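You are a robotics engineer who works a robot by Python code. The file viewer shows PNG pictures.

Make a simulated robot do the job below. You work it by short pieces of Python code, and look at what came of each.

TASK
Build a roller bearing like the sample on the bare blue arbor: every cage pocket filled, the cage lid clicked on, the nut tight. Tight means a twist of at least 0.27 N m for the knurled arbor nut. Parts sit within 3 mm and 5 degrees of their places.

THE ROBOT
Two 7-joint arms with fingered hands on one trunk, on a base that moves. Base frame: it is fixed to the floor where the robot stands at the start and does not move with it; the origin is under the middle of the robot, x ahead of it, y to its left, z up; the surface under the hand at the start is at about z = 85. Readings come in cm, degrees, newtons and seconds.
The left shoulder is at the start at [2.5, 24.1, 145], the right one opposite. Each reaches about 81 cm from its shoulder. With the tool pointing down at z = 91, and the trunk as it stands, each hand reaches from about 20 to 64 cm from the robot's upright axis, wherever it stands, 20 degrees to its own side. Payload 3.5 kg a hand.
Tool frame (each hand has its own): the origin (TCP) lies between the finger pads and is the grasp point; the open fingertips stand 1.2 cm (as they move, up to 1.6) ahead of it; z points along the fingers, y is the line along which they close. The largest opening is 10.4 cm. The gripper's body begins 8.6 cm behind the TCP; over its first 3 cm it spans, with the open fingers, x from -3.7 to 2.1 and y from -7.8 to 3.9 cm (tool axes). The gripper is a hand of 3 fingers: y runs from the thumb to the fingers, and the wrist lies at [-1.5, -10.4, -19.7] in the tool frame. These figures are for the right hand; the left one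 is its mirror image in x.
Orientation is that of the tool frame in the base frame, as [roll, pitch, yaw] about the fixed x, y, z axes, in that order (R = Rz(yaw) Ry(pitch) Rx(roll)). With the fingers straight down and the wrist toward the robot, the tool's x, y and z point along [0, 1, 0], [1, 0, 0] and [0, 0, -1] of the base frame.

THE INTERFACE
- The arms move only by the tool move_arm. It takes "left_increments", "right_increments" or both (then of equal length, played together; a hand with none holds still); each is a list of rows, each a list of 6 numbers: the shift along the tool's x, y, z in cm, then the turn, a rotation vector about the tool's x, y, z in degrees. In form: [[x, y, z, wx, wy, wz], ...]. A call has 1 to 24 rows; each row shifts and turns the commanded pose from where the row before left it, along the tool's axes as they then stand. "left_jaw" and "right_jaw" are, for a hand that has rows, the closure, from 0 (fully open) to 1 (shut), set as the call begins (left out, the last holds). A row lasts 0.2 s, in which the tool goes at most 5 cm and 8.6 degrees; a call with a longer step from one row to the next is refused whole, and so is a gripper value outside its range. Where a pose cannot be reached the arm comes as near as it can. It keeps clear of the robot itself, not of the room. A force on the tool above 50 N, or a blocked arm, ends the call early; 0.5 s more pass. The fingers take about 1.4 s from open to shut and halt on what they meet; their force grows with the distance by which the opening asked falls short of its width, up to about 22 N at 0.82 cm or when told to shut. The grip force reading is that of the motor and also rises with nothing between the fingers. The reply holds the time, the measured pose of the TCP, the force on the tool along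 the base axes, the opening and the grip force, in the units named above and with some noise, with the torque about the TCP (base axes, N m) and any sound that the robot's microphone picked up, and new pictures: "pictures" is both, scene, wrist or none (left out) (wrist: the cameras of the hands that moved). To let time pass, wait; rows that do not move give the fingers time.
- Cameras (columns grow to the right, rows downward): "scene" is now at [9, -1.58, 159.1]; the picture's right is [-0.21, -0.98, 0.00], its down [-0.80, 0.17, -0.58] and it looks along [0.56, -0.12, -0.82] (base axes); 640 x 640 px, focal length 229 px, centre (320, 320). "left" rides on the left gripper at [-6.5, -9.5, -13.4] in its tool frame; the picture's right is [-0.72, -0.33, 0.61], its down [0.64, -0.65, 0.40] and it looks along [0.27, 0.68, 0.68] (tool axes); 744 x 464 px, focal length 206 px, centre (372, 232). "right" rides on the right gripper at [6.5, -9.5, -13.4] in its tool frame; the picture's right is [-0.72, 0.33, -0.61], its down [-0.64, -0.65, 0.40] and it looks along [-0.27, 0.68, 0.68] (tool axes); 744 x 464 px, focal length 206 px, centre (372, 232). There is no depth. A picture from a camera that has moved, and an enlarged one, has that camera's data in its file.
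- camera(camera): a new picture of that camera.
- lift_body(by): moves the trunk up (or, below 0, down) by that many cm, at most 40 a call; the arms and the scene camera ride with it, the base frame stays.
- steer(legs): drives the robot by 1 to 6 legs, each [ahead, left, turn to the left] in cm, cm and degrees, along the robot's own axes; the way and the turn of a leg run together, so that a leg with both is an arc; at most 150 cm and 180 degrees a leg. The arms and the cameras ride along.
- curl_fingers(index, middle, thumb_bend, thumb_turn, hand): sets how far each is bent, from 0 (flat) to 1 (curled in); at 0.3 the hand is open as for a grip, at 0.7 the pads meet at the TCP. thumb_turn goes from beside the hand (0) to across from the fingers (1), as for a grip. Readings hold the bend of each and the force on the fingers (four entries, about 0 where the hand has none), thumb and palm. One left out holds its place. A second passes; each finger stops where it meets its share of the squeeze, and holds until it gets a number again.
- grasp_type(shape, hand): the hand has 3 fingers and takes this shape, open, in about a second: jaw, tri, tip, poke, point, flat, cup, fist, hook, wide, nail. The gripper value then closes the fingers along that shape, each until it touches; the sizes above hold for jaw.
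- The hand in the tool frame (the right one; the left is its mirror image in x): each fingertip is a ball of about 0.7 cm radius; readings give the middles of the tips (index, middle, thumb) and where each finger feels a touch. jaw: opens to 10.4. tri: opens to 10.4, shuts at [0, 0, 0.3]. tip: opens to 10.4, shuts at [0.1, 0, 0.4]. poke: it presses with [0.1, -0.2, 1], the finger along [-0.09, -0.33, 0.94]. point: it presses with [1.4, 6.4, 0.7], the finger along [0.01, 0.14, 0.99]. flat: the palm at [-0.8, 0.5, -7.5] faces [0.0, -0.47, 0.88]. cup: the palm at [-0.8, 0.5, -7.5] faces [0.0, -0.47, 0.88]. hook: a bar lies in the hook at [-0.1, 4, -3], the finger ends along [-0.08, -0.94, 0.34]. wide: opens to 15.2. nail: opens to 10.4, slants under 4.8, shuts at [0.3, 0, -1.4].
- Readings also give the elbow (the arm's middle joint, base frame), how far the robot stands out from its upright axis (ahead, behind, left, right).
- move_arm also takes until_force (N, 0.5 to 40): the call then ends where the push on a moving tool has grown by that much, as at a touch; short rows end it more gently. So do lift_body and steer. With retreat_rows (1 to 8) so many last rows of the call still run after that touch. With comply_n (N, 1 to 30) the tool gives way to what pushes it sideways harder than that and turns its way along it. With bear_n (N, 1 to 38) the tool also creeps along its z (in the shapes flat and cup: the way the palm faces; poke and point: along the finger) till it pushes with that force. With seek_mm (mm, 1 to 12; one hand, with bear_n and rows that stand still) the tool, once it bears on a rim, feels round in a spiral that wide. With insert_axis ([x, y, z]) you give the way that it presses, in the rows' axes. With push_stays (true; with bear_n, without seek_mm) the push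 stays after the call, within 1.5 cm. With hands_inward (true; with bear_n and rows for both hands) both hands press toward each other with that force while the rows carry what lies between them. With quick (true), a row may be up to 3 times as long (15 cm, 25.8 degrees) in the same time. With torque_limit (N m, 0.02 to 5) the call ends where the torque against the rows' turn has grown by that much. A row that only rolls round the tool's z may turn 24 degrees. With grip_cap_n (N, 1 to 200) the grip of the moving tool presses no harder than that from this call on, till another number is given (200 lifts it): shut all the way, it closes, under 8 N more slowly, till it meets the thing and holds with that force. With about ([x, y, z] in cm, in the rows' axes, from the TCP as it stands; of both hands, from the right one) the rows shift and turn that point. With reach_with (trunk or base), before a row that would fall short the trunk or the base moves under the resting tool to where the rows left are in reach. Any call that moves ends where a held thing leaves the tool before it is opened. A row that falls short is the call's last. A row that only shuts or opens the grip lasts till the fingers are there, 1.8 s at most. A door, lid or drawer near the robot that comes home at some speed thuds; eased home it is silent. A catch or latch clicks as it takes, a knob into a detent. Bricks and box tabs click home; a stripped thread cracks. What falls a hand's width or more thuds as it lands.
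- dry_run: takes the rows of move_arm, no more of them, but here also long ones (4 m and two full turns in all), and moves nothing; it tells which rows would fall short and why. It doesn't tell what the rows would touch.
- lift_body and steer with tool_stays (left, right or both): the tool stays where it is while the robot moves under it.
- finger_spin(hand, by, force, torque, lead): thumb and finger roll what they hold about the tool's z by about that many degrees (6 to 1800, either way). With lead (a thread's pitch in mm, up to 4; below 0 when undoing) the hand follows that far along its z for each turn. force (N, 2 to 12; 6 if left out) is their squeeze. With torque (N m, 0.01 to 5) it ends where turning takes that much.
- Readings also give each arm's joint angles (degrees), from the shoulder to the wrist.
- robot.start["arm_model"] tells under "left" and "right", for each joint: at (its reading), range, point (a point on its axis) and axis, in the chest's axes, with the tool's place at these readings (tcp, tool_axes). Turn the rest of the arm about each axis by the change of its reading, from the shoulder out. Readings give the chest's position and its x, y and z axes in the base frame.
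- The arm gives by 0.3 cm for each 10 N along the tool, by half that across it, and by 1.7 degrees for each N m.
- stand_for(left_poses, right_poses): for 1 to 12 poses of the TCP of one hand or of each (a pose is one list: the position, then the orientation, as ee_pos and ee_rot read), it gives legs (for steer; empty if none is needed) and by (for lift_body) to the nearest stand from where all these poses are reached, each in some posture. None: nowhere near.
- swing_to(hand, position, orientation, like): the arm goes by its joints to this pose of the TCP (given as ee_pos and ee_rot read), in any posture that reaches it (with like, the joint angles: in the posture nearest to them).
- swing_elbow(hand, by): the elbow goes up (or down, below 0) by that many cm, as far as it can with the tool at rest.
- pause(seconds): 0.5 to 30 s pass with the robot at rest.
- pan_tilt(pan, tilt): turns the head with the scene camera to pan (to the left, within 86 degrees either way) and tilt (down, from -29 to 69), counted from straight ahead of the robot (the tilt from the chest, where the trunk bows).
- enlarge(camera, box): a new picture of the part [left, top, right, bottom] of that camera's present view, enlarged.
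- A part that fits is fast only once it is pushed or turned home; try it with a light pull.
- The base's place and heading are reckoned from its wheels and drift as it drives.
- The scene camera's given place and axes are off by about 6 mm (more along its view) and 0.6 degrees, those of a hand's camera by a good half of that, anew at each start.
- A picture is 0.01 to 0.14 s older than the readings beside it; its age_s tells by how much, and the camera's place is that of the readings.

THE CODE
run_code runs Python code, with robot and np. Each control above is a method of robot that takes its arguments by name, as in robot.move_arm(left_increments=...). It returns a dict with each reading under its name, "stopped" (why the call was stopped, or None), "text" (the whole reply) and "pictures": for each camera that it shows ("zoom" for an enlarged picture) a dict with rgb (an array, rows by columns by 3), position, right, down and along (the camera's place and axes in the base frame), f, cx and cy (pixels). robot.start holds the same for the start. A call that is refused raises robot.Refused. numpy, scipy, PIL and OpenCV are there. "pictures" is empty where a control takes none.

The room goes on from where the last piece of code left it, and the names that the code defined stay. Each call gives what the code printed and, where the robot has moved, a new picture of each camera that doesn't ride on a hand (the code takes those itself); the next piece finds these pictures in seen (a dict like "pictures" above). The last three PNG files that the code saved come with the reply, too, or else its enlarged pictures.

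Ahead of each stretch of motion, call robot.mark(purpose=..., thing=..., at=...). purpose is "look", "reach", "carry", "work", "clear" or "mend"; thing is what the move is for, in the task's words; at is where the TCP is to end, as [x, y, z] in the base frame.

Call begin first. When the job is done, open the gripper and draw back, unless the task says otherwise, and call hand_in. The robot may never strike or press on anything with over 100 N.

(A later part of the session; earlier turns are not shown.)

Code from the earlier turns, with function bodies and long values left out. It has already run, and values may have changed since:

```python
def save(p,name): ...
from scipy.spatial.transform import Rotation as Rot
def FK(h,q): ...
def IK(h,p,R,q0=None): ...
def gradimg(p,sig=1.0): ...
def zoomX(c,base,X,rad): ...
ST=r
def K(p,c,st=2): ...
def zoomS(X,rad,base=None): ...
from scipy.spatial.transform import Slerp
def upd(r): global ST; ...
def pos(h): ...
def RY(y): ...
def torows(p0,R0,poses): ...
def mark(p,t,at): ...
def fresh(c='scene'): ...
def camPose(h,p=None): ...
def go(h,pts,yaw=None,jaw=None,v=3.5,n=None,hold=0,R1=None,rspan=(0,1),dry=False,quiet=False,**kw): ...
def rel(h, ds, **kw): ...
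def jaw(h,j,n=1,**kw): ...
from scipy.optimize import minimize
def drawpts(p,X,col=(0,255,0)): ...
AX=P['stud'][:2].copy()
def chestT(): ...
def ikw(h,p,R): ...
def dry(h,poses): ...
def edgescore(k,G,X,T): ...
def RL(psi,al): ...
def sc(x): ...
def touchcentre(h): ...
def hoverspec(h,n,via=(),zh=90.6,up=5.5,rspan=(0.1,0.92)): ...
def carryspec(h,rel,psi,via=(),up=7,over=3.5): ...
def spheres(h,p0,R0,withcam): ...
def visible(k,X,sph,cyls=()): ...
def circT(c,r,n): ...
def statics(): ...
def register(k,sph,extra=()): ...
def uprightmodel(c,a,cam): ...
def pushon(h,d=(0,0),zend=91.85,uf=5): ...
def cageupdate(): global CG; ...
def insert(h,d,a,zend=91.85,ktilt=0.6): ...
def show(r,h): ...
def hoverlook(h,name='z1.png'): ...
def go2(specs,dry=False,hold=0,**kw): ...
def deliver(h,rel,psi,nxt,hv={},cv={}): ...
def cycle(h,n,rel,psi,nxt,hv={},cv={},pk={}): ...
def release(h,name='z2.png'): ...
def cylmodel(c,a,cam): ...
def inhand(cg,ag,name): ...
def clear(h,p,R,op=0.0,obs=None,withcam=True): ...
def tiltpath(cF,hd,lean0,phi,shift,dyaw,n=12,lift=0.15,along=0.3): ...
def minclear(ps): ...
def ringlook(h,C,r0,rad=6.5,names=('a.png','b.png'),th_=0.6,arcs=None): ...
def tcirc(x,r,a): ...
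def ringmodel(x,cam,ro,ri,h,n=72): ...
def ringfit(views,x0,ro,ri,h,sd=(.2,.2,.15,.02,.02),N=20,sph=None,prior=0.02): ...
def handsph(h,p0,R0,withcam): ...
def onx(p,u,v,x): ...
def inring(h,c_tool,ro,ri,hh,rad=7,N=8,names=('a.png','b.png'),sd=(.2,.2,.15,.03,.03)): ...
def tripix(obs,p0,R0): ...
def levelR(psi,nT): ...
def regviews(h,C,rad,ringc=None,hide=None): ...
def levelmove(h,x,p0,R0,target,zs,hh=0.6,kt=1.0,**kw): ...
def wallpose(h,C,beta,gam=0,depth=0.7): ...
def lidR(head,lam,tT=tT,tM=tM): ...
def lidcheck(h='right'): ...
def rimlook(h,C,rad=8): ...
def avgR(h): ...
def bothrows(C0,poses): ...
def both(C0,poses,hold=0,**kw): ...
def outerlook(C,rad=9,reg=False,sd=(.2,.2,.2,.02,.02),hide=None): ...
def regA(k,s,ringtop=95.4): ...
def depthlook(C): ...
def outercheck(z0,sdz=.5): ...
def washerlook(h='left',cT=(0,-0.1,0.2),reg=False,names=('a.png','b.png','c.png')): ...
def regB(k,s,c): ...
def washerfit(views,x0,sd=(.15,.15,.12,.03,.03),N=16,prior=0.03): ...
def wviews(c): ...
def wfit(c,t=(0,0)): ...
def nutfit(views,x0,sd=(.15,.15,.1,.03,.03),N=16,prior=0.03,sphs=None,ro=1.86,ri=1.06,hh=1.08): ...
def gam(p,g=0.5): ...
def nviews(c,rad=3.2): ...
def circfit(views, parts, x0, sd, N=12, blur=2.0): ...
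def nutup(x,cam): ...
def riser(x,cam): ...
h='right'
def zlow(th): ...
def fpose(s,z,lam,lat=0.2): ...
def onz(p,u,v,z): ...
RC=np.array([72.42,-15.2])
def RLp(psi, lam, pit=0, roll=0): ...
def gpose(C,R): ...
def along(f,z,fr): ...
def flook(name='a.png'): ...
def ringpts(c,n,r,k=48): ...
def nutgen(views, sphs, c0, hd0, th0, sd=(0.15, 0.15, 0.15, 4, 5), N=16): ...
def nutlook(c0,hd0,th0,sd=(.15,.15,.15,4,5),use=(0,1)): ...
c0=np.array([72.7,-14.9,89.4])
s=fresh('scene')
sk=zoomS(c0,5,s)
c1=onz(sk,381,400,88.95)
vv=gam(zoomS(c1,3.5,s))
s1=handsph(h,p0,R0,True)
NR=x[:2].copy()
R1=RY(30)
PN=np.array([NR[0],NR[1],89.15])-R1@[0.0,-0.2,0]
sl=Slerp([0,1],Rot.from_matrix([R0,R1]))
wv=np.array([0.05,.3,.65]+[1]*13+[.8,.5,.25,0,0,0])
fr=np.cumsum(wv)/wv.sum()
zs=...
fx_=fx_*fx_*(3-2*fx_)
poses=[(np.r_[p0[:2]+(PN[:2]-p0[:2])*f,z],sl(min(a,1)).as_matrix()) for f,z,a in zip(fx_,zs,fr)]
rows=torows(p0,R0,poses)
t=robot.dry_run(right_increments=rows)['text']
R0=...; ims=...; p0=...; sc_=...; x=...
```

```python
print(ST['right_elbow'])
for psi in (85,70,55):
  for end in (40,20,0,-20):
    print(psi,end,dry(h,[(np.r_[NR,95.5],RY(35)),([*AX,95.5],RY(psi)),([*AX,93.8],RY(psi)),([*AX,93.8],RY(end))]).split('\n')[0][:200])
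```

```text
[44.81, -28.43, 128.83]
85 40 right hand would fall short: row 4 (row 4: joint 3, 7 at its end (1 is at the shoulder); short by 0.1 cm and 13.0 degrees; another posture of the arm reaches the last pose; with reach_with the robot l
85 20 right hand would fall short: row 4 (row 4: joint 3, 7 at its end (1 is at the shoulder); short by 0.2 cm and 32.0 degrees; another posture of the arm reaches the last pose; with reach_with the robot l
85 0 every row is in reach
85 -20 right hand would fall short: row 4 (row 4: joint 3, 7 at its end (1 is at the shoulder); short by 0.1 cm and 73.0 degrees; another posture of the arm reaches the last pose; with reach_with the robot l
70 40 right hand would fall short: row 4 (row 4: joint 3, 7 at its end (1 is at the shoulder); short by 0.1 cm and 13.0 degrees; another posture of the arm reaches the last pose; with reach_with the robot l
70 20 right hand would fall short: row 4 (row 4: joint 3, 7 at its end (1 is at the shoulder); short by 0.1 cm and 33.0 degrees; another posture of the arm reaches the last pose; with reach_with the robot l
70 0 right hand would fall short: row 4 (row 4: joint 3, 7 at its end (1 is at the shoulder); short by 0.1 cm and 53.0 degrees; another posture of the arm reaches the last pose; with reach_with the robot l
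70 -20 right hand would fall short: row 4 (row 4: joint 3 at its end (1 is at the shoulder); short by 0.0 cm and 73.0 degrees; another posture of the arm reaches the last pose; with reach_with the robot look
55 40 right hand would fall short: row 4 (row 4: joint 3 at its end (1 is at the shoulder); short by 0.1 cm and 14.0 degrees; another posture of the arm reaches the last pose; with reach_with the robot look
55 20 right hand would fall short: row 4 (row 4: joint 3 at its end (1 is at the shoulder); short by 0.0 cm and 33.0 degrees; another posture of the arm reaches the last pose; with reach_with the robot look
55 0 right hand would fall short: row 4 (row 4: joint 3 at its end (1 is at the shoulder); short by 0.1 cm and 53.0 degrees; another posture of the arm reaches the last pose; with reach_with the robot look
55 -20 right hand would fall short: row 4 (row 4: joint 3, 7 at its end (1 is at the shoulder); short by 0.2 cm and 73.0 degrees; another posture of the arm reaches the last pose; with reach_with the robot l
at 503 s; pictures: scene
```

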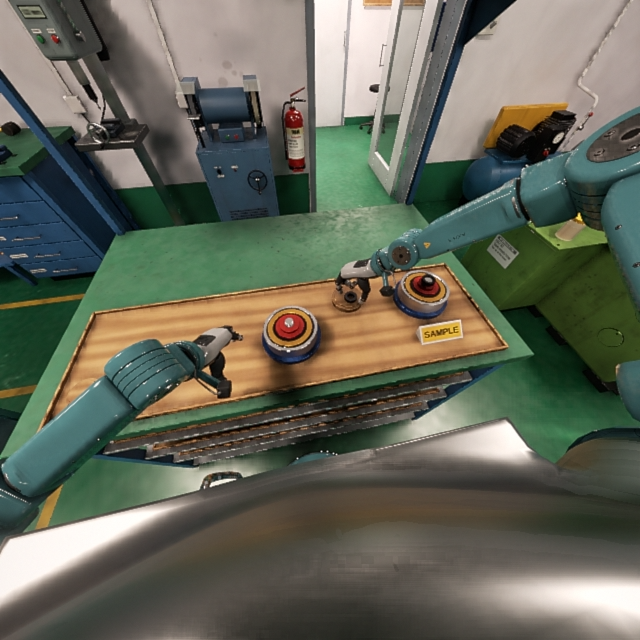

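```python
cc,A=chestT(); q0=np.array(ST['right_joint angles'])
def fkw(q):
    p,R,pts=FK(h,q); return cc+A@p,A@R,[cc+A@x for x in pts]
def ikq(p,R,q): return IK(h,A.T@(np.asarray(p,float)-cc),A.T@R,np.array(q,float))
print(fkw(q0)[0],pos(h))
qs,e=ikq(np.r_[PN[:2],94.0],RY(35),q0); print(qs,e)
for like in ([76,18,-81,57,97,-52,-42],[90,30,-105,85,90,-35,-5],[100,32,-125,90,95,-20,0]):
  for psi,z in ((45,94.0),):
    qe,e=ikq(np.r_[PN[:2],z],RY(psi),like); print('end',qe.round(1),round(e,3),'elbow',fkw(qe)[2][3])
    for f in np.linspace(0,1,9):
        p,R,pts=fkw(qs+(qe-qs)*f); C,Rr=spheres(h,p,R,True); C=C[:-10]; Rr=Rr[:-10]
        dS=(np.hypot(np.maximum(np.hypot(C[:,0]-63.2,C[:,1]+34.8)-6.8,0),np.maximum(C[:,2]-94.1,0))-Rr).min()
        dA=(np.hypot(np.maximum(np.hypot(C[:,0]-AX[0],C[:,1]-AX[1])-6.8,0),np.maximum(C[:,2]-93.8,0))-Rr).min()
        print('  ',round(f,2),p.round(1),'lean',round(np.degrees(np.arccos(-R[2,2])),0),'minz',round((C[:,2]-Rr).min(),1),'sample',round(dS,1),'arbor',round(dA,1))
```

```text
[ 71.4  -15.07  89.11] [ 71.34 -15.06  89.15]
[ 112.31   39.01 -138.34   92.55  -60.1    16.72  159.31] 6.133463114137466e-05
end [ 75.1  47.5 -80.7  87.4  92.9 -49.6 -27.6] 0.0 elbow [ 38.73 -32.2  117.49]
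   0.0 [ 71.4 -15.   94. ] lean 0.0 minz 92.8 sample 11.1 arbor 11.5
   0.12 [ 75.1 -11.1  96.7] lean 14.0 minz 95.2 sample 15.3 arbor 10.2
   0.25 [ 78.9 -10.1  99.4] lean 24.0 minz 97.6 sample 16.0 arbor 12.2
   0.38 [ 81.8 -11.8 100.9] lean 30.0 minz 99.1 sample 16.2 arbor 15.1
   0.5 [ 82.9 -14.7 100.6] lean 30.0 minz 98.8 sample 16.2 arbor 14.9
   0.62 [ 82.  -17.3  98.7] lean 25.0 minz 97.0 sample 15.2 arbor 15.1
   0.75 [ 79.2 -18.4  96.1] lean 17.0 minz 94.7 sample 12.5 arbor 15.8
   0.88 [ 75.4 -17.5  94.2] lean 8.0 minz 93.0 sample 10.8 arbor 15.0
   1.0 [ 71.4 -15.   94. ] lean 0.0 minz 92.8 sample 10.8 arbor 11.0
end [ 87.4  47.5 -99.   87.4 102.8 -40.8 -29.3] 0.0 elbow [ 39.64 -32.45 121.25]
   0.0 [ 71.4 -15.   94. ] lean 0.0 minz 92.8 sample 11.1 arbor 11.5
   0.12 [ 74.5 -12.   96.3] lean 12.0 minz 94.9 sample 14.4 arbor 10.7
   0.25 [ 77.8 -11.5  98.6] lean 21.0 minz 96.9 sample 15.6 arbor 12.6
   0.38 [ 80.3 -13.1  99.8] lean 26.0 minz 98.0 sample 15.7 arbor 15.3
   0.5 [ 81.4 -15.7  99.5] lean 26.0 minz 97.8 sample 15.6 arbor 16.0
   0.62 [ 80.6 -18.   97.9] lean 22.0 minz 96.3 sample 13.7 arbor 16.1
   0.75 [ 78.2 -18.8  95.7] lean 16.0 minz 94.4 sample 11.5 arbor 16.8
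   0.88 [ 74.8 -17.7  94.1] lean 8.0 minz 93.0 sample 10.2 arbor 14.9
   1.0 [ 71.4 -15.   94. ] lean 0.0 minz 92.8 sample 10.8 arbor 11.0
end [  97.8   45.3 -115.1   87.4  114.2  -33.1  -33.5] 0.001 elbow [ 40.72 -32.   124.59]
   0.0 [ 71.4 -15.   94. ] lean 0.0 minz 92.8 sample 11.1 arbor 11.5
   0.12 [ 73.9 -12.7  96. ] lean 10.0 minz 94.6 sample 13.7 arbor 10.9
   0.25 [ 76.8 -12.4  97.9] lean 18.0 minz 96.3 sample 15.1 arbor 12.6
   0.38 [ 79.1 -13.9  98.9] lean 22.0 minz 97.2 sample 15.4 arbor 15.2
   0.5 [ 80.1 -16.3  98.6] lean 23.0 minz 97.0 sample 14.5 arbor 16.8
   0.62 [ 79.4 -18.3  97.3] lean 20.0 minz 95.8 sample 12.6 arbor 17.0
   0.75 [ 77.3 -19.   95.4] lean 14.0 minz 94.1 sample 10.8 arbor 17.4
   0.88 [ 74.3 -17.8  94. ] lean 7.0 minz 92.9 sample 9.9 arbor 14.7
   1.0 [ 71.4 -15.   94. ] lean 0.0 minz 92.8 sample 10.8 arbor 11.0
at 503 s; pictures: none, as the robot has not moved
```

```python
mark('mend','knurled arbor nut',[NR[0],NR[1],93])
r=rel(h,[[0,0,0.6],[0,0,1.3],[0,0,1.3],[0,0,0.6]])
R1=RY(50); PN=np.array([71.22,-15.1,89.15])-R1@[0.02,-0.18,0]
qe,e=ikq(np.r_[PN[:2],93],R1,[75,45,-81,85,93,-50,-32]); print(qe,e)
r=upd(robot.swing_to(hand=h,position=[float(PN[0]),float(PN[1]),93.0],orientation=[180.,0.,140.],like=[float(a) for a in qe])); show(r,h); print(ST['right_elbow'],camPose(h)[0])
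```

```text
t 504.3 right [71.45, -15.24, 92.84] [179.9, 0.3, 120.0] F [-0.7, -0.1, 0.1] w 5.12 tips [[0.0, 3.27, 0.4], [-0.88, -0.44, -4.68], [-0.08, -3.39, 0.29]] ff [0.0, 0.0, 0.0, 0.0, 0.1, 0.0] touch None q [115.9, 33.7, -147.6, 93.9, -61.5, 8.2, 169.5]
   cam-pose [ 71.49 -15.27  92.9 ]
[ 73.81  45.93 -79.76  83.73  96.95 -51.29 -36.63] 1.3884401399760421e-05
t 508.8 right [71.47, -14.97, 92.81] [-179.8, 0.0, 140.0] F [0.5, -0.1, -0.3] w 5.14 tips [[0.0, 3.27, 0.4], [-0.88, -0.44, -4.68], [-0.08, -3.39, 0.29]] ff [0.0, 0.0, 0.1, 0.1, 0.0, 0.0] touch None q [72.5, 45.4, -77.9, 83.3, 95.7, -52.3, -36.5]
[39.1, -31.84, 116.75] [ 71.28 -15.14  93.07]
at 509 s; pictures: scene
```

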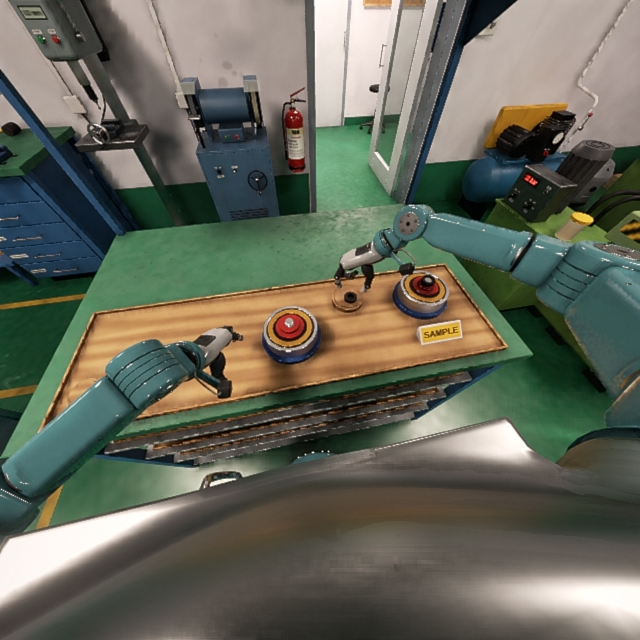

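```python
mark('reach','knurled arbor nut',PN-[0,0,.35])
r=go(h,[[PN[0],PN[1],91],PN+[0,0,0.05]],R1=R1,n=5,hold=1)
b=fresh(h); p0,R0=camPose(h,b); c=np.array([*NR,88.95]); s0=handsph(h,p0,R0,False)
x,sc_,ims=nutfit([gam(K(zoomX(h,b,c-[0,0,.5],3.5),h))],[*c,0,0],sd=(.15,.15,.01,.002,.002),sphs=[(s0[0],s0[1]*.75)]); print(p0,x,sc_,R0.T@(x[:3]-p0)); save(ims[0],'a.png')
x2,sc_,ims=nutfit([gam(K(zoomX(h,b,c-[0,0,.5],3.5),h))],[*c,0,0],sd=(.15,.15,.15,.002,.002),sphs=[(s0[0],s0[1]*.75)]); print(x2,sc_,R0.T@(x2[:3]-p0))
save(gam(zoomS(c,4.5,fresh('scene')),.7),'b.png')
```

```text
t 510.1 right [71.51, -14.86, 89.21] [179.8, -0.1, 140.0] F [0.4, -0.2, -0.1] w 5.14 tips [[0.0, 3.27, 0.4], [-0.88, -0.44, -4.68], [-0.08, -3.39, 0.29]] ff [0.0, 0.0, 0.0, 0.0, 0.1, 0.0] touch None q [68.2, 43.3, -77.7, 79.3, 95.5, -49.0, -40.5]
   cam-pose [ 71.52 -14.81  89.12] err [ 0.16  0.17 -0.08] rot err [ 0.14 -0.01 -0.13]
[ 71.52 -14.81  89.12] [ 71.31 -15.04  88.95   0.    -0.  ] 2.87949172923919 [ 0.01 -0.31  0.17]
[ 71.28 -15.04  88.99   0.     0.  ] 2.8759523774782516 [ 0.02 -0.33  0.13]
at 510 s; pictures: scene, a.png, b.png
```

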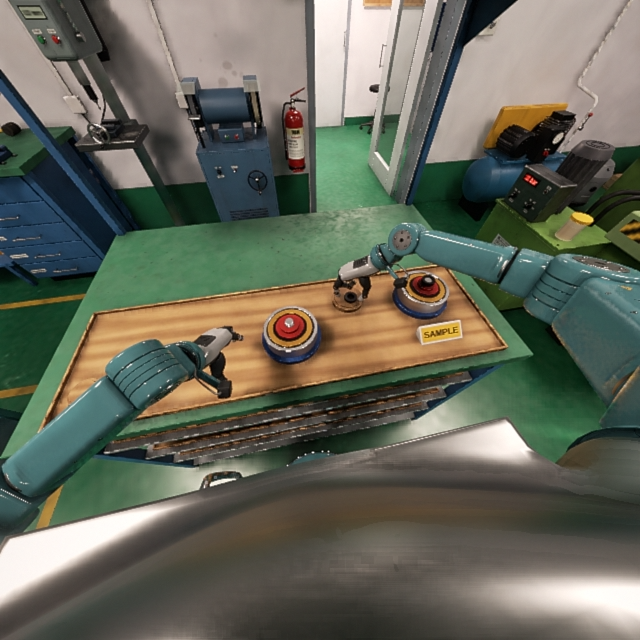

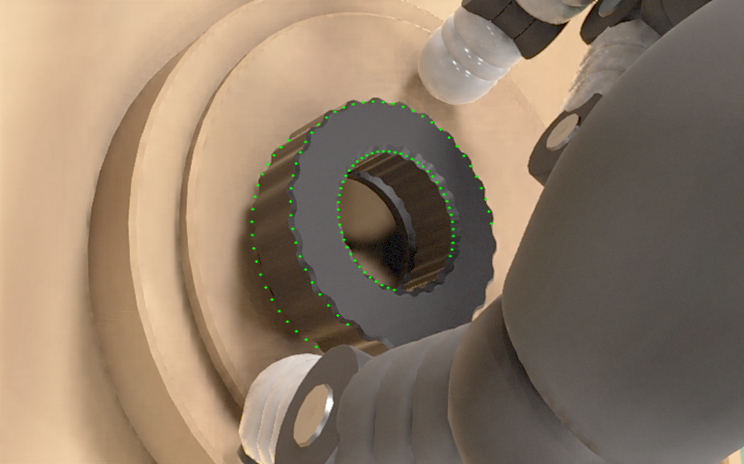

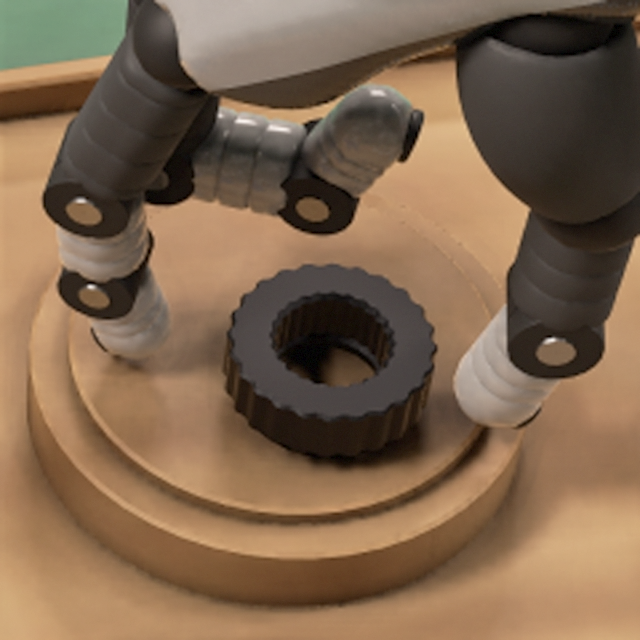

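```python
r=upd(robot.move_arm(right_increments=[[0,-0.07,0.2,0,0,0],[0,-0.05,0.13,-1.0,0,0]]+[[0.]*6]*7,right_jaw=1.0,grip_cap_n=4.5)); show(r,h); print(r.get('right_mean force'))
b=fresh(h); p0,R0=camPose(h,b); s0=handsph(h,p0,R0,False)
x,sc_,ims=nutfit([gam(K(zoomX(h,b,c-[0,0,.5],3.5),h))],[*c,0,0],sd=(.15,.15,.03,.002,.002),sphs=[(s0[0],s0[1]*.75)]); print(p0,x,sc_,R0.T@(x[:3]-p0)); save(ims[0],'a.png')
nT0=R0.T@(x[:3]-p0); nN=R0.T@np.array([0,0,1.]); print(nT0,nN)
save(gam(zoomS(c,4.5,fresh('scene')),.7),'b.png')
```

```text
t 512.1 right [71.37, -14.94, 89.03] [178.8, 0.3, 140.0] F [-1.3, -1.4, 6.1] w 3.02 tips [[0.05, 2.04, 0.37], [-0.87, -0.3, -5.39], [-0.03, -2.86, 0.25]] ff [4.5, 0.1, 0.0, 0.0, 10.6, 0.1] touch [[0.04, 1.48, 0.39], None, [0.06, -2.94, 0.74]] q [67.4, 43.8, -77.2, 79.7, 95.9, -48.0, -41.3]
[-1.1, -0.65, 6.21]
[ 71.42 -14.95  88.92] [ 71.09 -15.26  88.94   0.    -0.  ] 2.631397660919433 [ 0.05 -0.45 -0.03]
[ 0.05 -0.45 -0.03] [-0.    0.02 -1.  ]
at 512 s; pictures: scene, a.png, b.png
```

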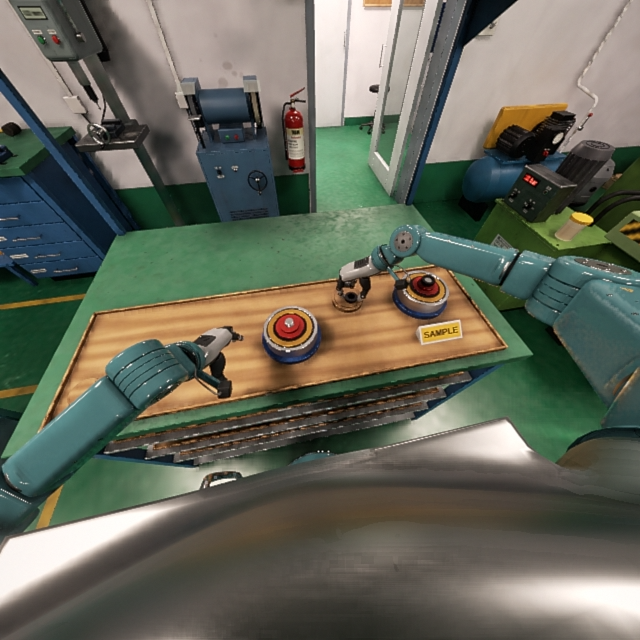

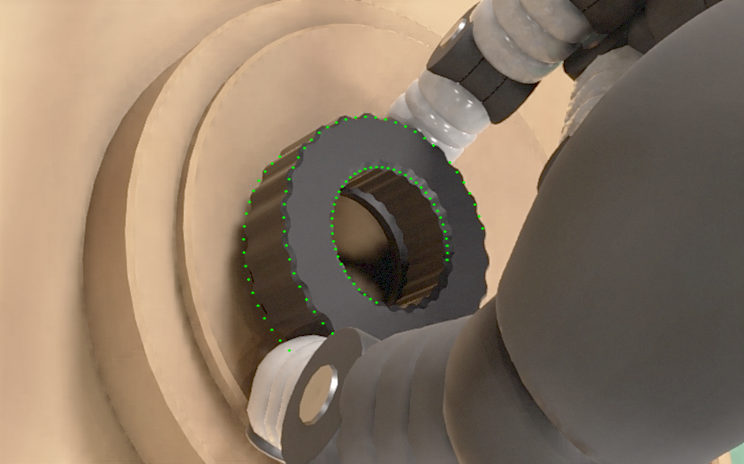

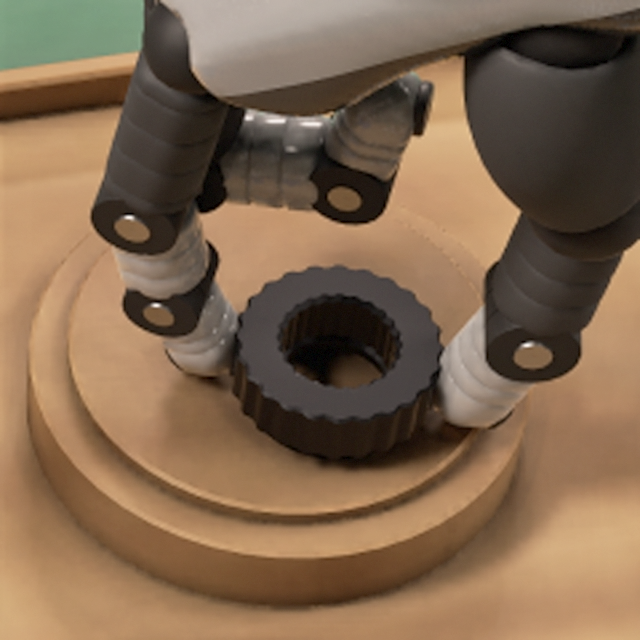

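```python
mark('carry','knurled arbor nut',[AX[0],AX[1],95.6])
r=rel(h,[[0,0,0.15],[0,0,0.15],[0,0,0.25],[0,0.05,0.4],[-0.03,0.2,0.45],[-0.08,0.45,0.4],[-0.1,0.55,0.3]])
b=fresh(h); p0,R0=camPose(h,b); s0=handsph(h,p0,R0,False); c=p0+R0@[0,-0.25,-0.2]
x,sc_,ims=nutfit([gam(K(zoomX(h,b,c-[0,0,.5],3.5),h))],[*c,0,0],sd=(.15,.15,.1,.03,.03),sphs=[(s0[0],s0[1]*.75)]); print(p0,x,sc_,R0.T@(x[:3]-p0)); save(ims[0],'a.png')
save(gam(zoomS(c,4.5,fresh('scene')),.7),'b.png')
```

```text
t 513.9 right [71.19, -13.58, 90.81] [178.7, 0.3, 140.2] F [-0.2, -0.2, -0.4] w 2.95 tips [[0.05, 2.04, 0.37], [-0.85, -0.44, -5.53], [0.05, -2.83, 0.35]] ff [5.2, 0.1, 0.0, 0.0, 5.2, 0.1] touch [[-0.05, 1.52, 0.36], None, [-0.01, -2.29, 0.26]] q [68.9, 44.6, -77.2, 84.0, 93.8, -48.8, -36.5]
   cam-pose [ 71.16 -13.58  90.83]
[ 71.16 -13.58  90.83] [ 70.86 -13.88  90.86   0.     0.01] 2.99872290983079 [ 0.05 -0.42 -0.04]
at 514 s; pictures: scene, a.png, b.png
```

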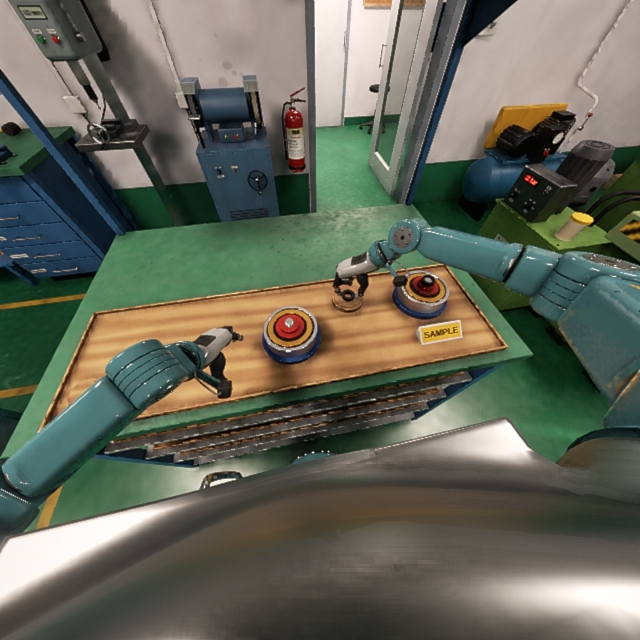

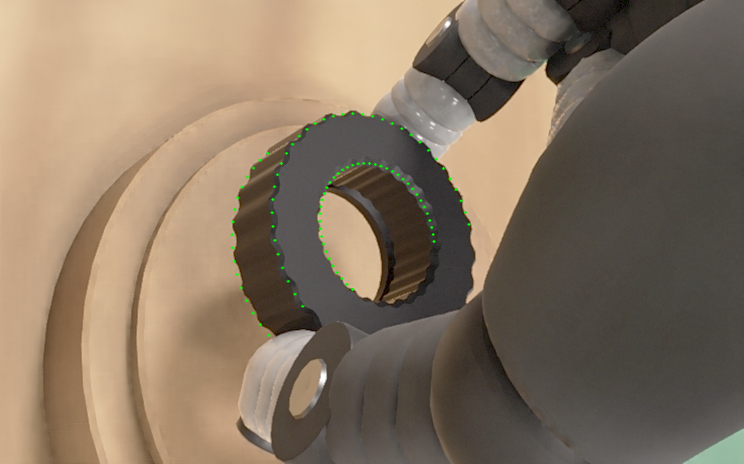

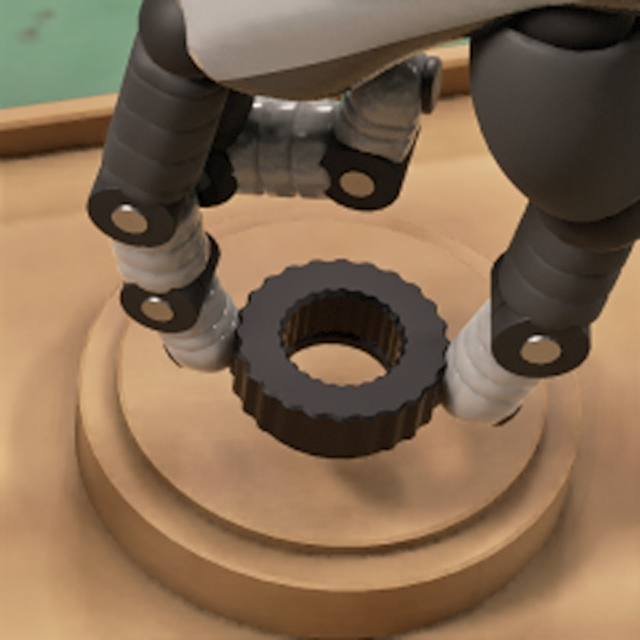

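```python
nT0=np.array([0.03,-0.41,-0.1]); R=RY(55)@Rot.from_euler('x',-1.2,degrees=True).as_matrix()
P=np.array([AX[0],AX[1]+0.04,95.75])-R@nT0
r=go(h,[[70.3,-8.5,92.5],[68.6,1.5,96.3],P],R1=R,n=20,hold=1)
p0,R0=camPose(h); cN=p0+R0@nT0
vs,sph,p0,R0=nviews(cN)
for k,nm in zip(vs,['a.png','b.png','c.png']):
    X=np.concatenate([circT([*AX,92.6],2.37,48)[0],circT([*AX,93.8],0.9,24)[0],circT(cN,1.86,40)[0]])
    save(drawpts(gam(k,0.6),X),nm)
```

```text
t 518.4 right [67.92, 5.21, 95.61] [179.0, -0.2, 144.8] F [0.1, -0.6, -0.5] w 3.13 tips [[0.05, 2.04, 0.37], [-0.77, -0.32, -5.62], [0.05, -2.83, 0.35]] ff [5.2, 0.0, 0.0, 0.1, 5.4, 0.0] touch [[0.04, 1.49, 0.34], None, [-0.06, -2.26, 0.31]] q [75.9, 30.1, -83.6, 103.0, 71.7, -52.2, 2.1]
   cam-pose [67.87  5.1  95.64] err [-0.11 -0.32 -0.02] rot err [-0.1   0.29 -0.18]
at 518 s; pictures: scene, a.png, b.png, c.png
```

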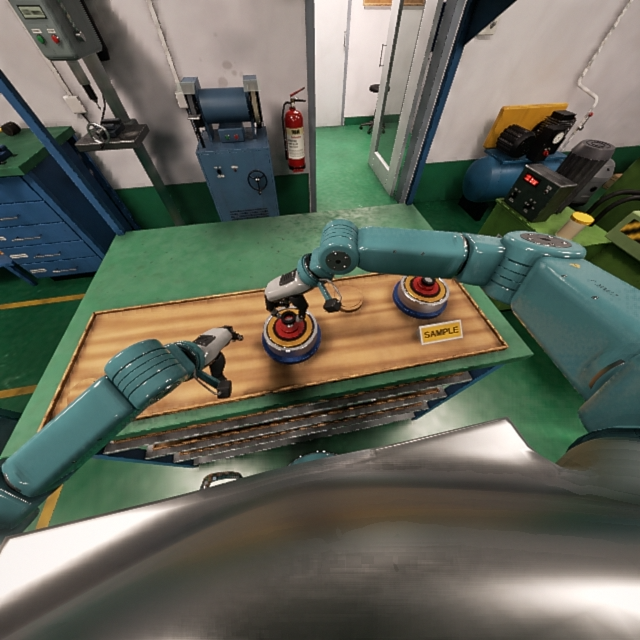

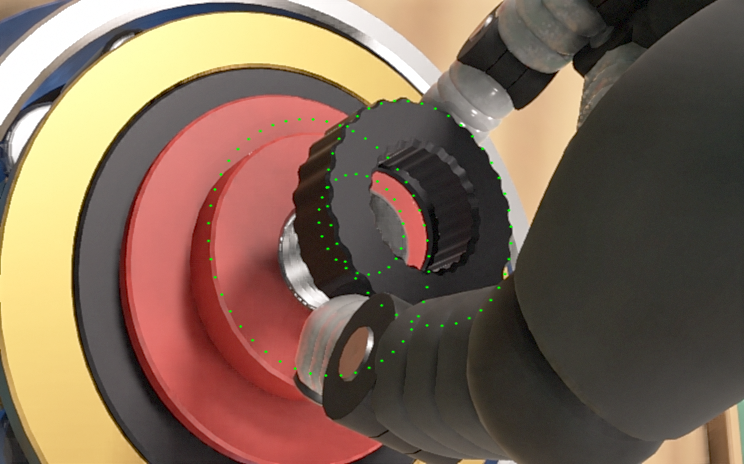

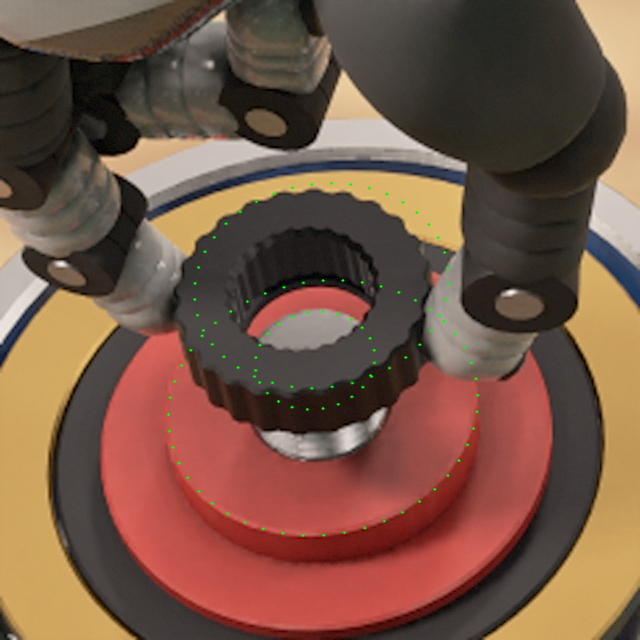

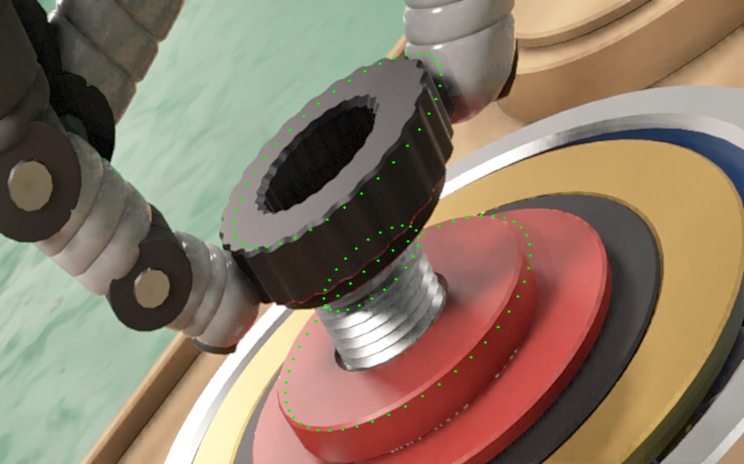

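```python
def regW(k,s,c):
    cam=k['position']; out=[]
    for r_,z_,mode in ((2.37,92.6,'all'),(2.39,91.72,'near'),(3.48,91.70,'all'),(1.08,92.6,'near')):
        X,T=circT([*AX,z_],r_,int(30*r_))[:2]
        if mode=='near':
            ok=((cam-X)[:,:2]*(X[:,:2]-AX)).sum(1)>0; X,T=X[ok],T[ok]
        out.append((X,T))
    X=np.concatenate([o[0] for o in out]); T=np.concatenate([o[1] for o in out])
    ok=visible(k,X,s,[(c,1.95,c[2]-1.45,c[2]),(AX,0.98,92.7,93.8),(AX,2.3,91.8,92.55)]); X,T=X[ok],T[ok]
    d=np.r_[AX,92.6]-cam; d/=np.linalg.norm(d); e1=np.cross(d,[0,0,1]); e1/=np.linalg.norm(e1); e2=np.cross(d,e1)
    G=gradimg(k,2.5); g=np.arange(-.36,.37,.04); b=max((edgescore(k,G,X+a*e1+c_*e2,T),a,c_) for a in g for c_ in g); G=gradimg(k,1.5); x0=np.array(b[1:])
    s_=minimize(lambda x:-edgescore(k,G,X+x[0]*e1+x[1]*e2,T),x0,method='Nelder-Mead',options=dict(initial_simplex=x0+np.r_[np.zeros((1,2)),np.eye(2)*.03],xatol=2e-3))
    sh=s_.x[0]*e1+s_.x[1]*e2; return dict(k,position=k['position']-sh),sh,X
def nutall(cN,sd=(.2,.2,.2,.04,.04),t0=(0,0)):
    vs,sph,p0,R0=nviews(cN); ks=[];Xs=[]
    for k,s_ in zip(vs,sph):
        k2,sh,X=regW(k,s_,cN); print('reg',sh,len(X)); ks.append(gam(k2,0.55)); Xs.append(X)
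    x,sc_,ims=nutfit(ks,[*cN,*t0],sd=sd,sphs=sph,N=24)
    print('nut top',x[:3],'tilt',np.degrees(x[3:]),round(sc_,2),'off',x[:2]-AX)
    for im,X,nm in zip(ims,Xs,['a.png','b.png','c.png']): save(drawpts(im,X,(0,255,255)),nm)
    return x,p0,R0
x,p0,R0=nutall(np.array([67.65,5.1,95.75]))
```

```text
reg [ 0.04 -0.28 -0.05] 124
reg [0.01 0.04 0.  ] 154
reg [0.12 0.05 0.07] 160
nut top [67.54  5.03 95.87] tilt [1.19 1.29] 12.55 off [-0.19 -0.03]
at 518 s; pictures: a.png, b.png, c.png
```

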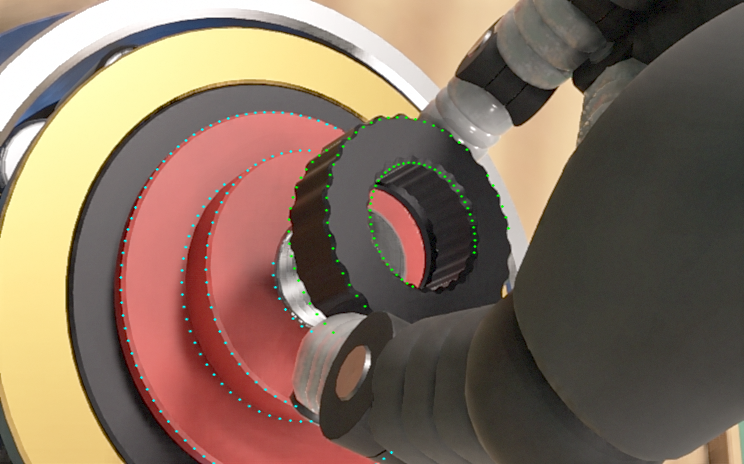

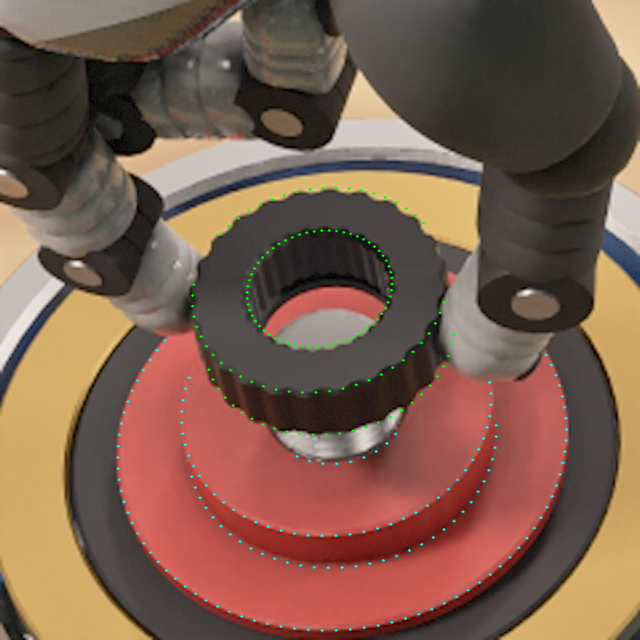

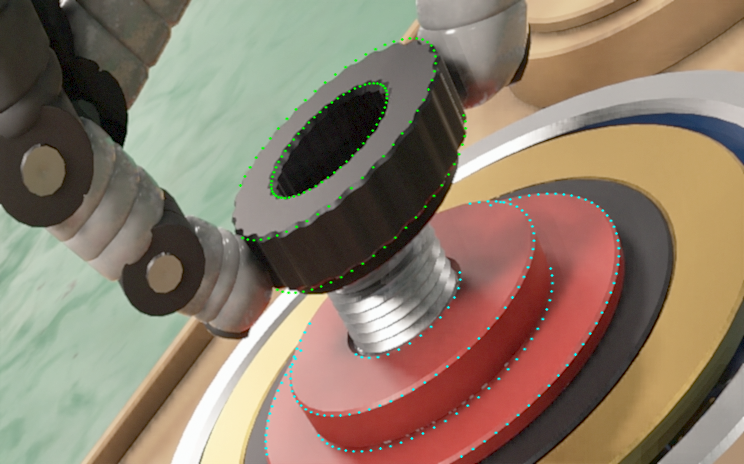

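```python
mark('carry','knurled arbor nut',pos(h)+[0.2,0.05,-0.9])
r=levelmove(h,x,p0,R0,AX+[-0.01,0.0],[0.12,0.3,0.45,0.6,0.72,0.84,0.95,0.95],hh=2.9,kt=0.9,until_force=1.8)
x,p0,R0=nutall(np.array([AX[0],AX[1],pos(h)[2]+0.25]))
```

```text
t 520.4 right [68.11, 5.26, 94.76] [177.3, 0.1, 145.1] F [-1.0, 0.3, -0.3] w 3.21 tips [[0.05, 2.04, 0.37], [-0.77, -0.32, -5.62], [0.05, -2.83, 0.35]] ff [4.8, 0.0, 0.0, 0.0, 5.5, 0.0] touch [[0.05, 1.55, 0.33], None, [-0.04, -2.35, 0.25]] q [74.2, 30.6, -83.6, 102.4, 70.8, -49.7, 0.8]
reg [ 0.07 -0.16  0.  ] 119
reg [ 0.01  0.04 -0.  ] 142
reg [0.11 0.05 0.06] 163
nut top [67.76  5.03 94.93] tilt [0.59 1.08] 11.74 off [ 0.03 -0.03]
at 520 s; pictures: scene, a.png, b.png, c.png
```

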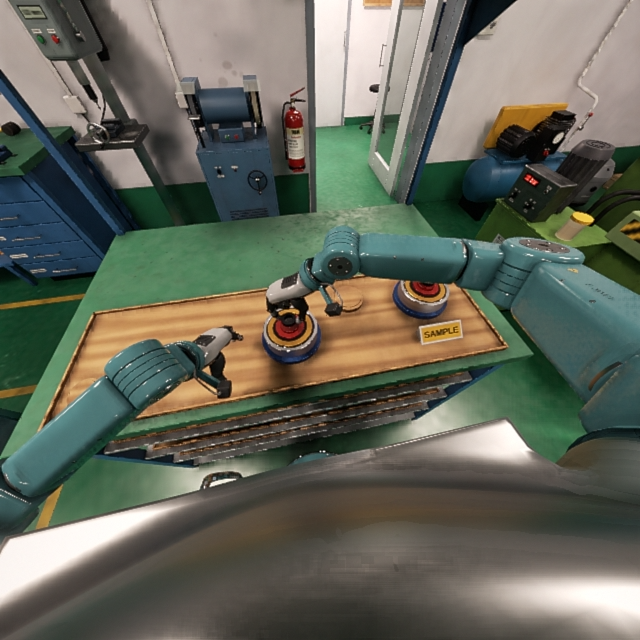

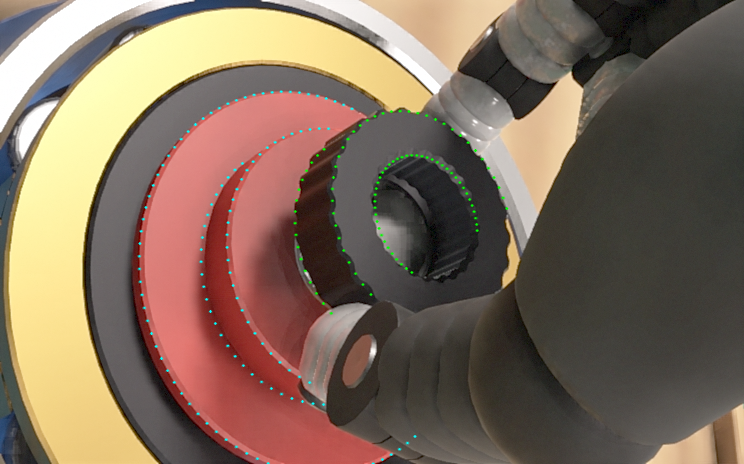

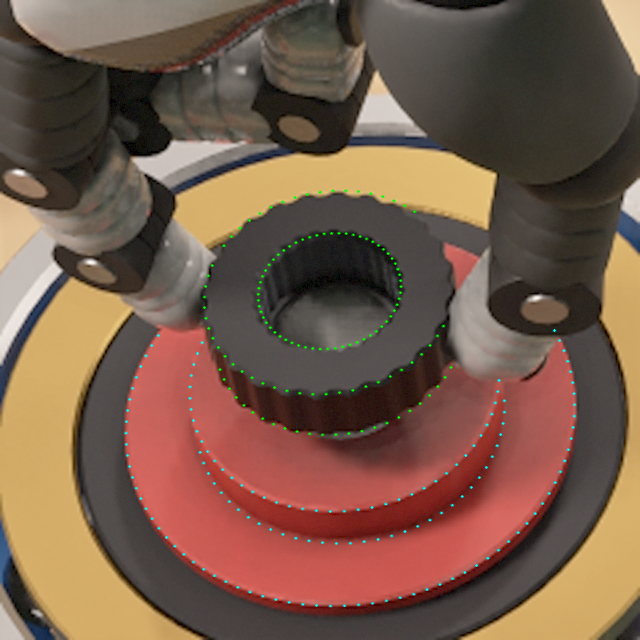

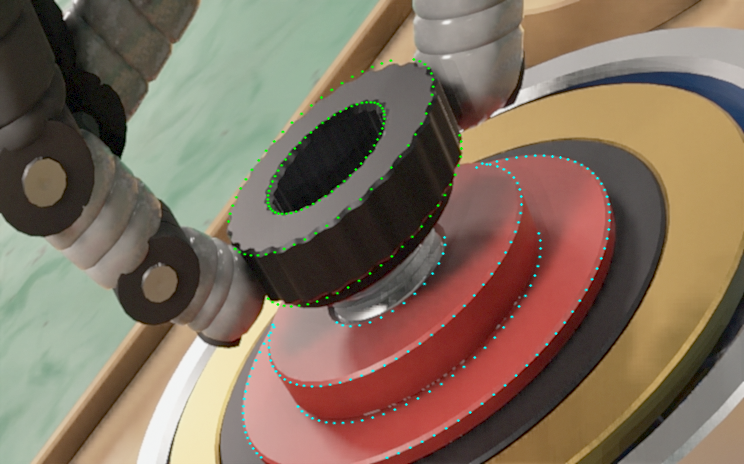

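```python
r=rel(h,[[0,0,-0.08]]*5+[[0,0,0]]*2,until_force=1.8); print(r.get('right_mean force'))
x,p0,R0=nutall(np.array([AX[0],AX[1],pos(h)[2]+0.2]))
```

```text
t 521.5 right [68.11, 5.29, 94.73] [177.3, 0.0, 144.9] F [0.0, -0.7, 0.2] w 3.24 tips [[0.05, 2.04, 0.37], [-0.77, -0.32, -5.62], [-0.05, -2.83, 0.24]] ff [4.9, 0.0, 0.0, 0.1, 5.3, 0.1] touch [[0.0, 1.48, 0.38], None, [-0.03, -2.31, 0.28]] q [74.1, 30.6, -83.6, 102.5, 70.5, -49.7, 1.0]
   > stopped in row 3 (right hand): the force on the tool changed by as much as was asked; the commanded pose now lies on the row's line, as far along as the tool got
   cam-pose [68.19  5.27 94.67]
None
reg [ 0.07 -0.17  0.  ] 119
reg [ 0.01  0.04 -0.  ] 143
reg [0.12 0.06 0.07] 163
nut top [67.75  5.02 94.93] tilt [0.8  1.03] 11.81 off [ 0.03 -0.04]
at 521 s; pictures: scene, a.png, b.png, c.png
```

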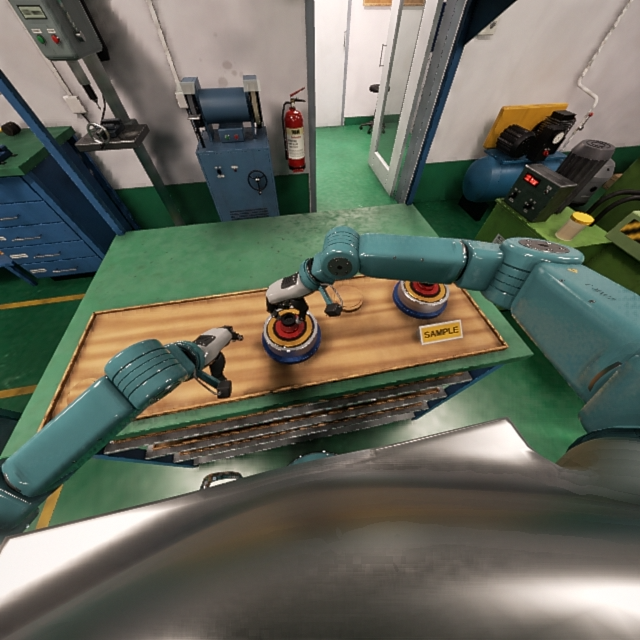

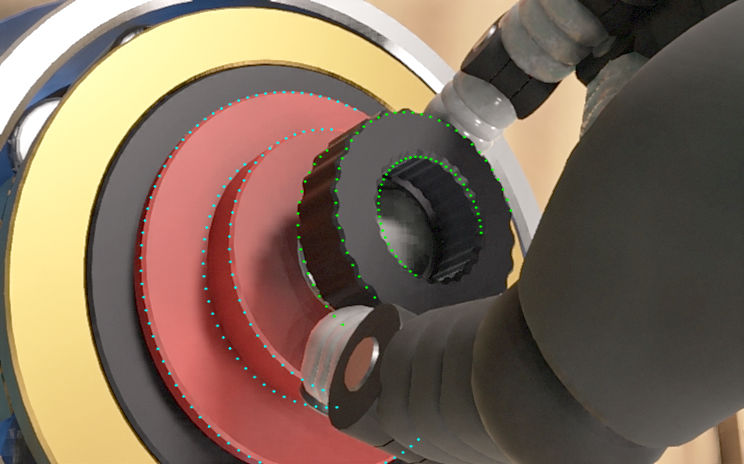

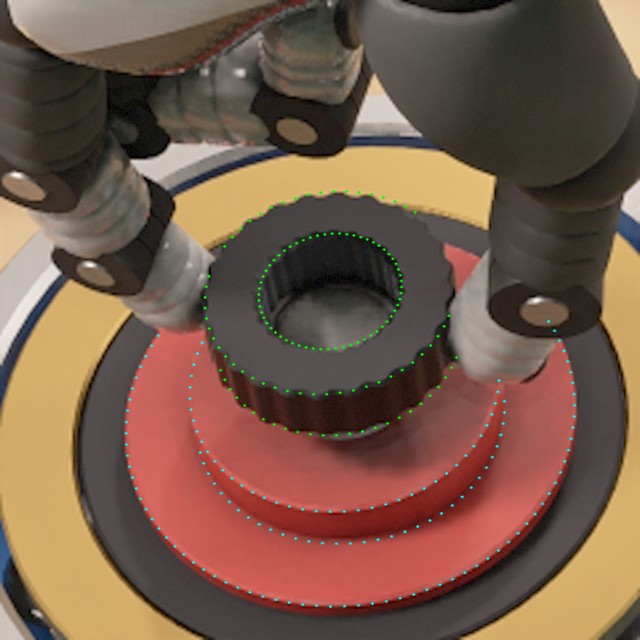

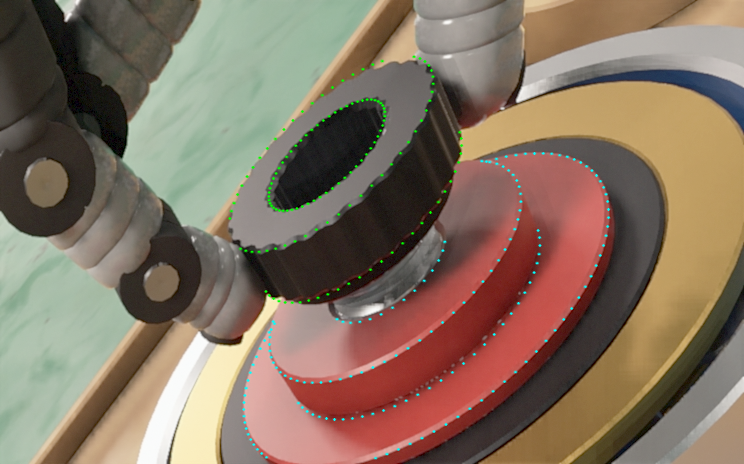

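```python
mark('work','knurled arbor nut',pos(h))
p0,R0=camPose(h); cA=p0+R0@[0.0,-0.40,0.33]
def turnposes(p0,R0,cA,angs,dzs):
    out=[]
    for a,dz in zip(angs,dzs):
        dR=Rot.from_rotvec([0,0,-np.radians(a)]).as_matrix(); out.append((cA+dR@(p0-cA)-[0,0,dz],dR@R0))
    return out
angs=[4,11,19,27,35,42,45]
rows=torows(p0,R0,turnposes(p0,R0,cA,angs,[0.04+a/360*0.2 for a in angs]))
print(robot.dry_run(right_increments=rows)['text'])
r=upd(robot.move_arm(right_increments=rows+[[0.]*6]*2,torque_limit=0.15)); show(r,h); print(r.get('right_mean force'),r['right_ft_torque'])
x,p0,R0=nutall(np.array([AX[0],AX[1],94.9]))
```

```text
every row is in reach
right fingertips at the last pose, as now bent (base frame): [[70.3, 5.5, 94.5], [67.9, 4.2, 100.3], [65.5, 4.6, 94.3]]
t 523.3 right [68.23, 5.07, 94.77] [177.5, -0.1, 100.1] F [-1.3, -1.8, 0.1] w 3.01 tips [[0.05, 2.04, 0.37], [-0.77, -0.32, -5.62], [-0.07, -2.87, 0.35]] ff [4.3, 0.0, 0.0, 0.1, 5.8, 0.0] touch [[-0.12, 1.46, 0.4], None, [-0.1, -2.32, 0.37]] q [67.1, 24.8, -80.4, 113.6, 31.1, -77.2, 61.3]
[-1.32, -1.04, 0.49] [-0.04, 0.09, 0.04]
reg [-0.04 -0.07 -0.01] 119
reg [0.01 0.01 0.  ] 76
reg [0.12 0.06 0.07] 156
nut top [67.74  5.04 94.92] tilt [-0.44  1.45] 7.33 off [ 0.01 -0.02]
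at 523 s; pictures: scene, a.png, b.png, c.png
```

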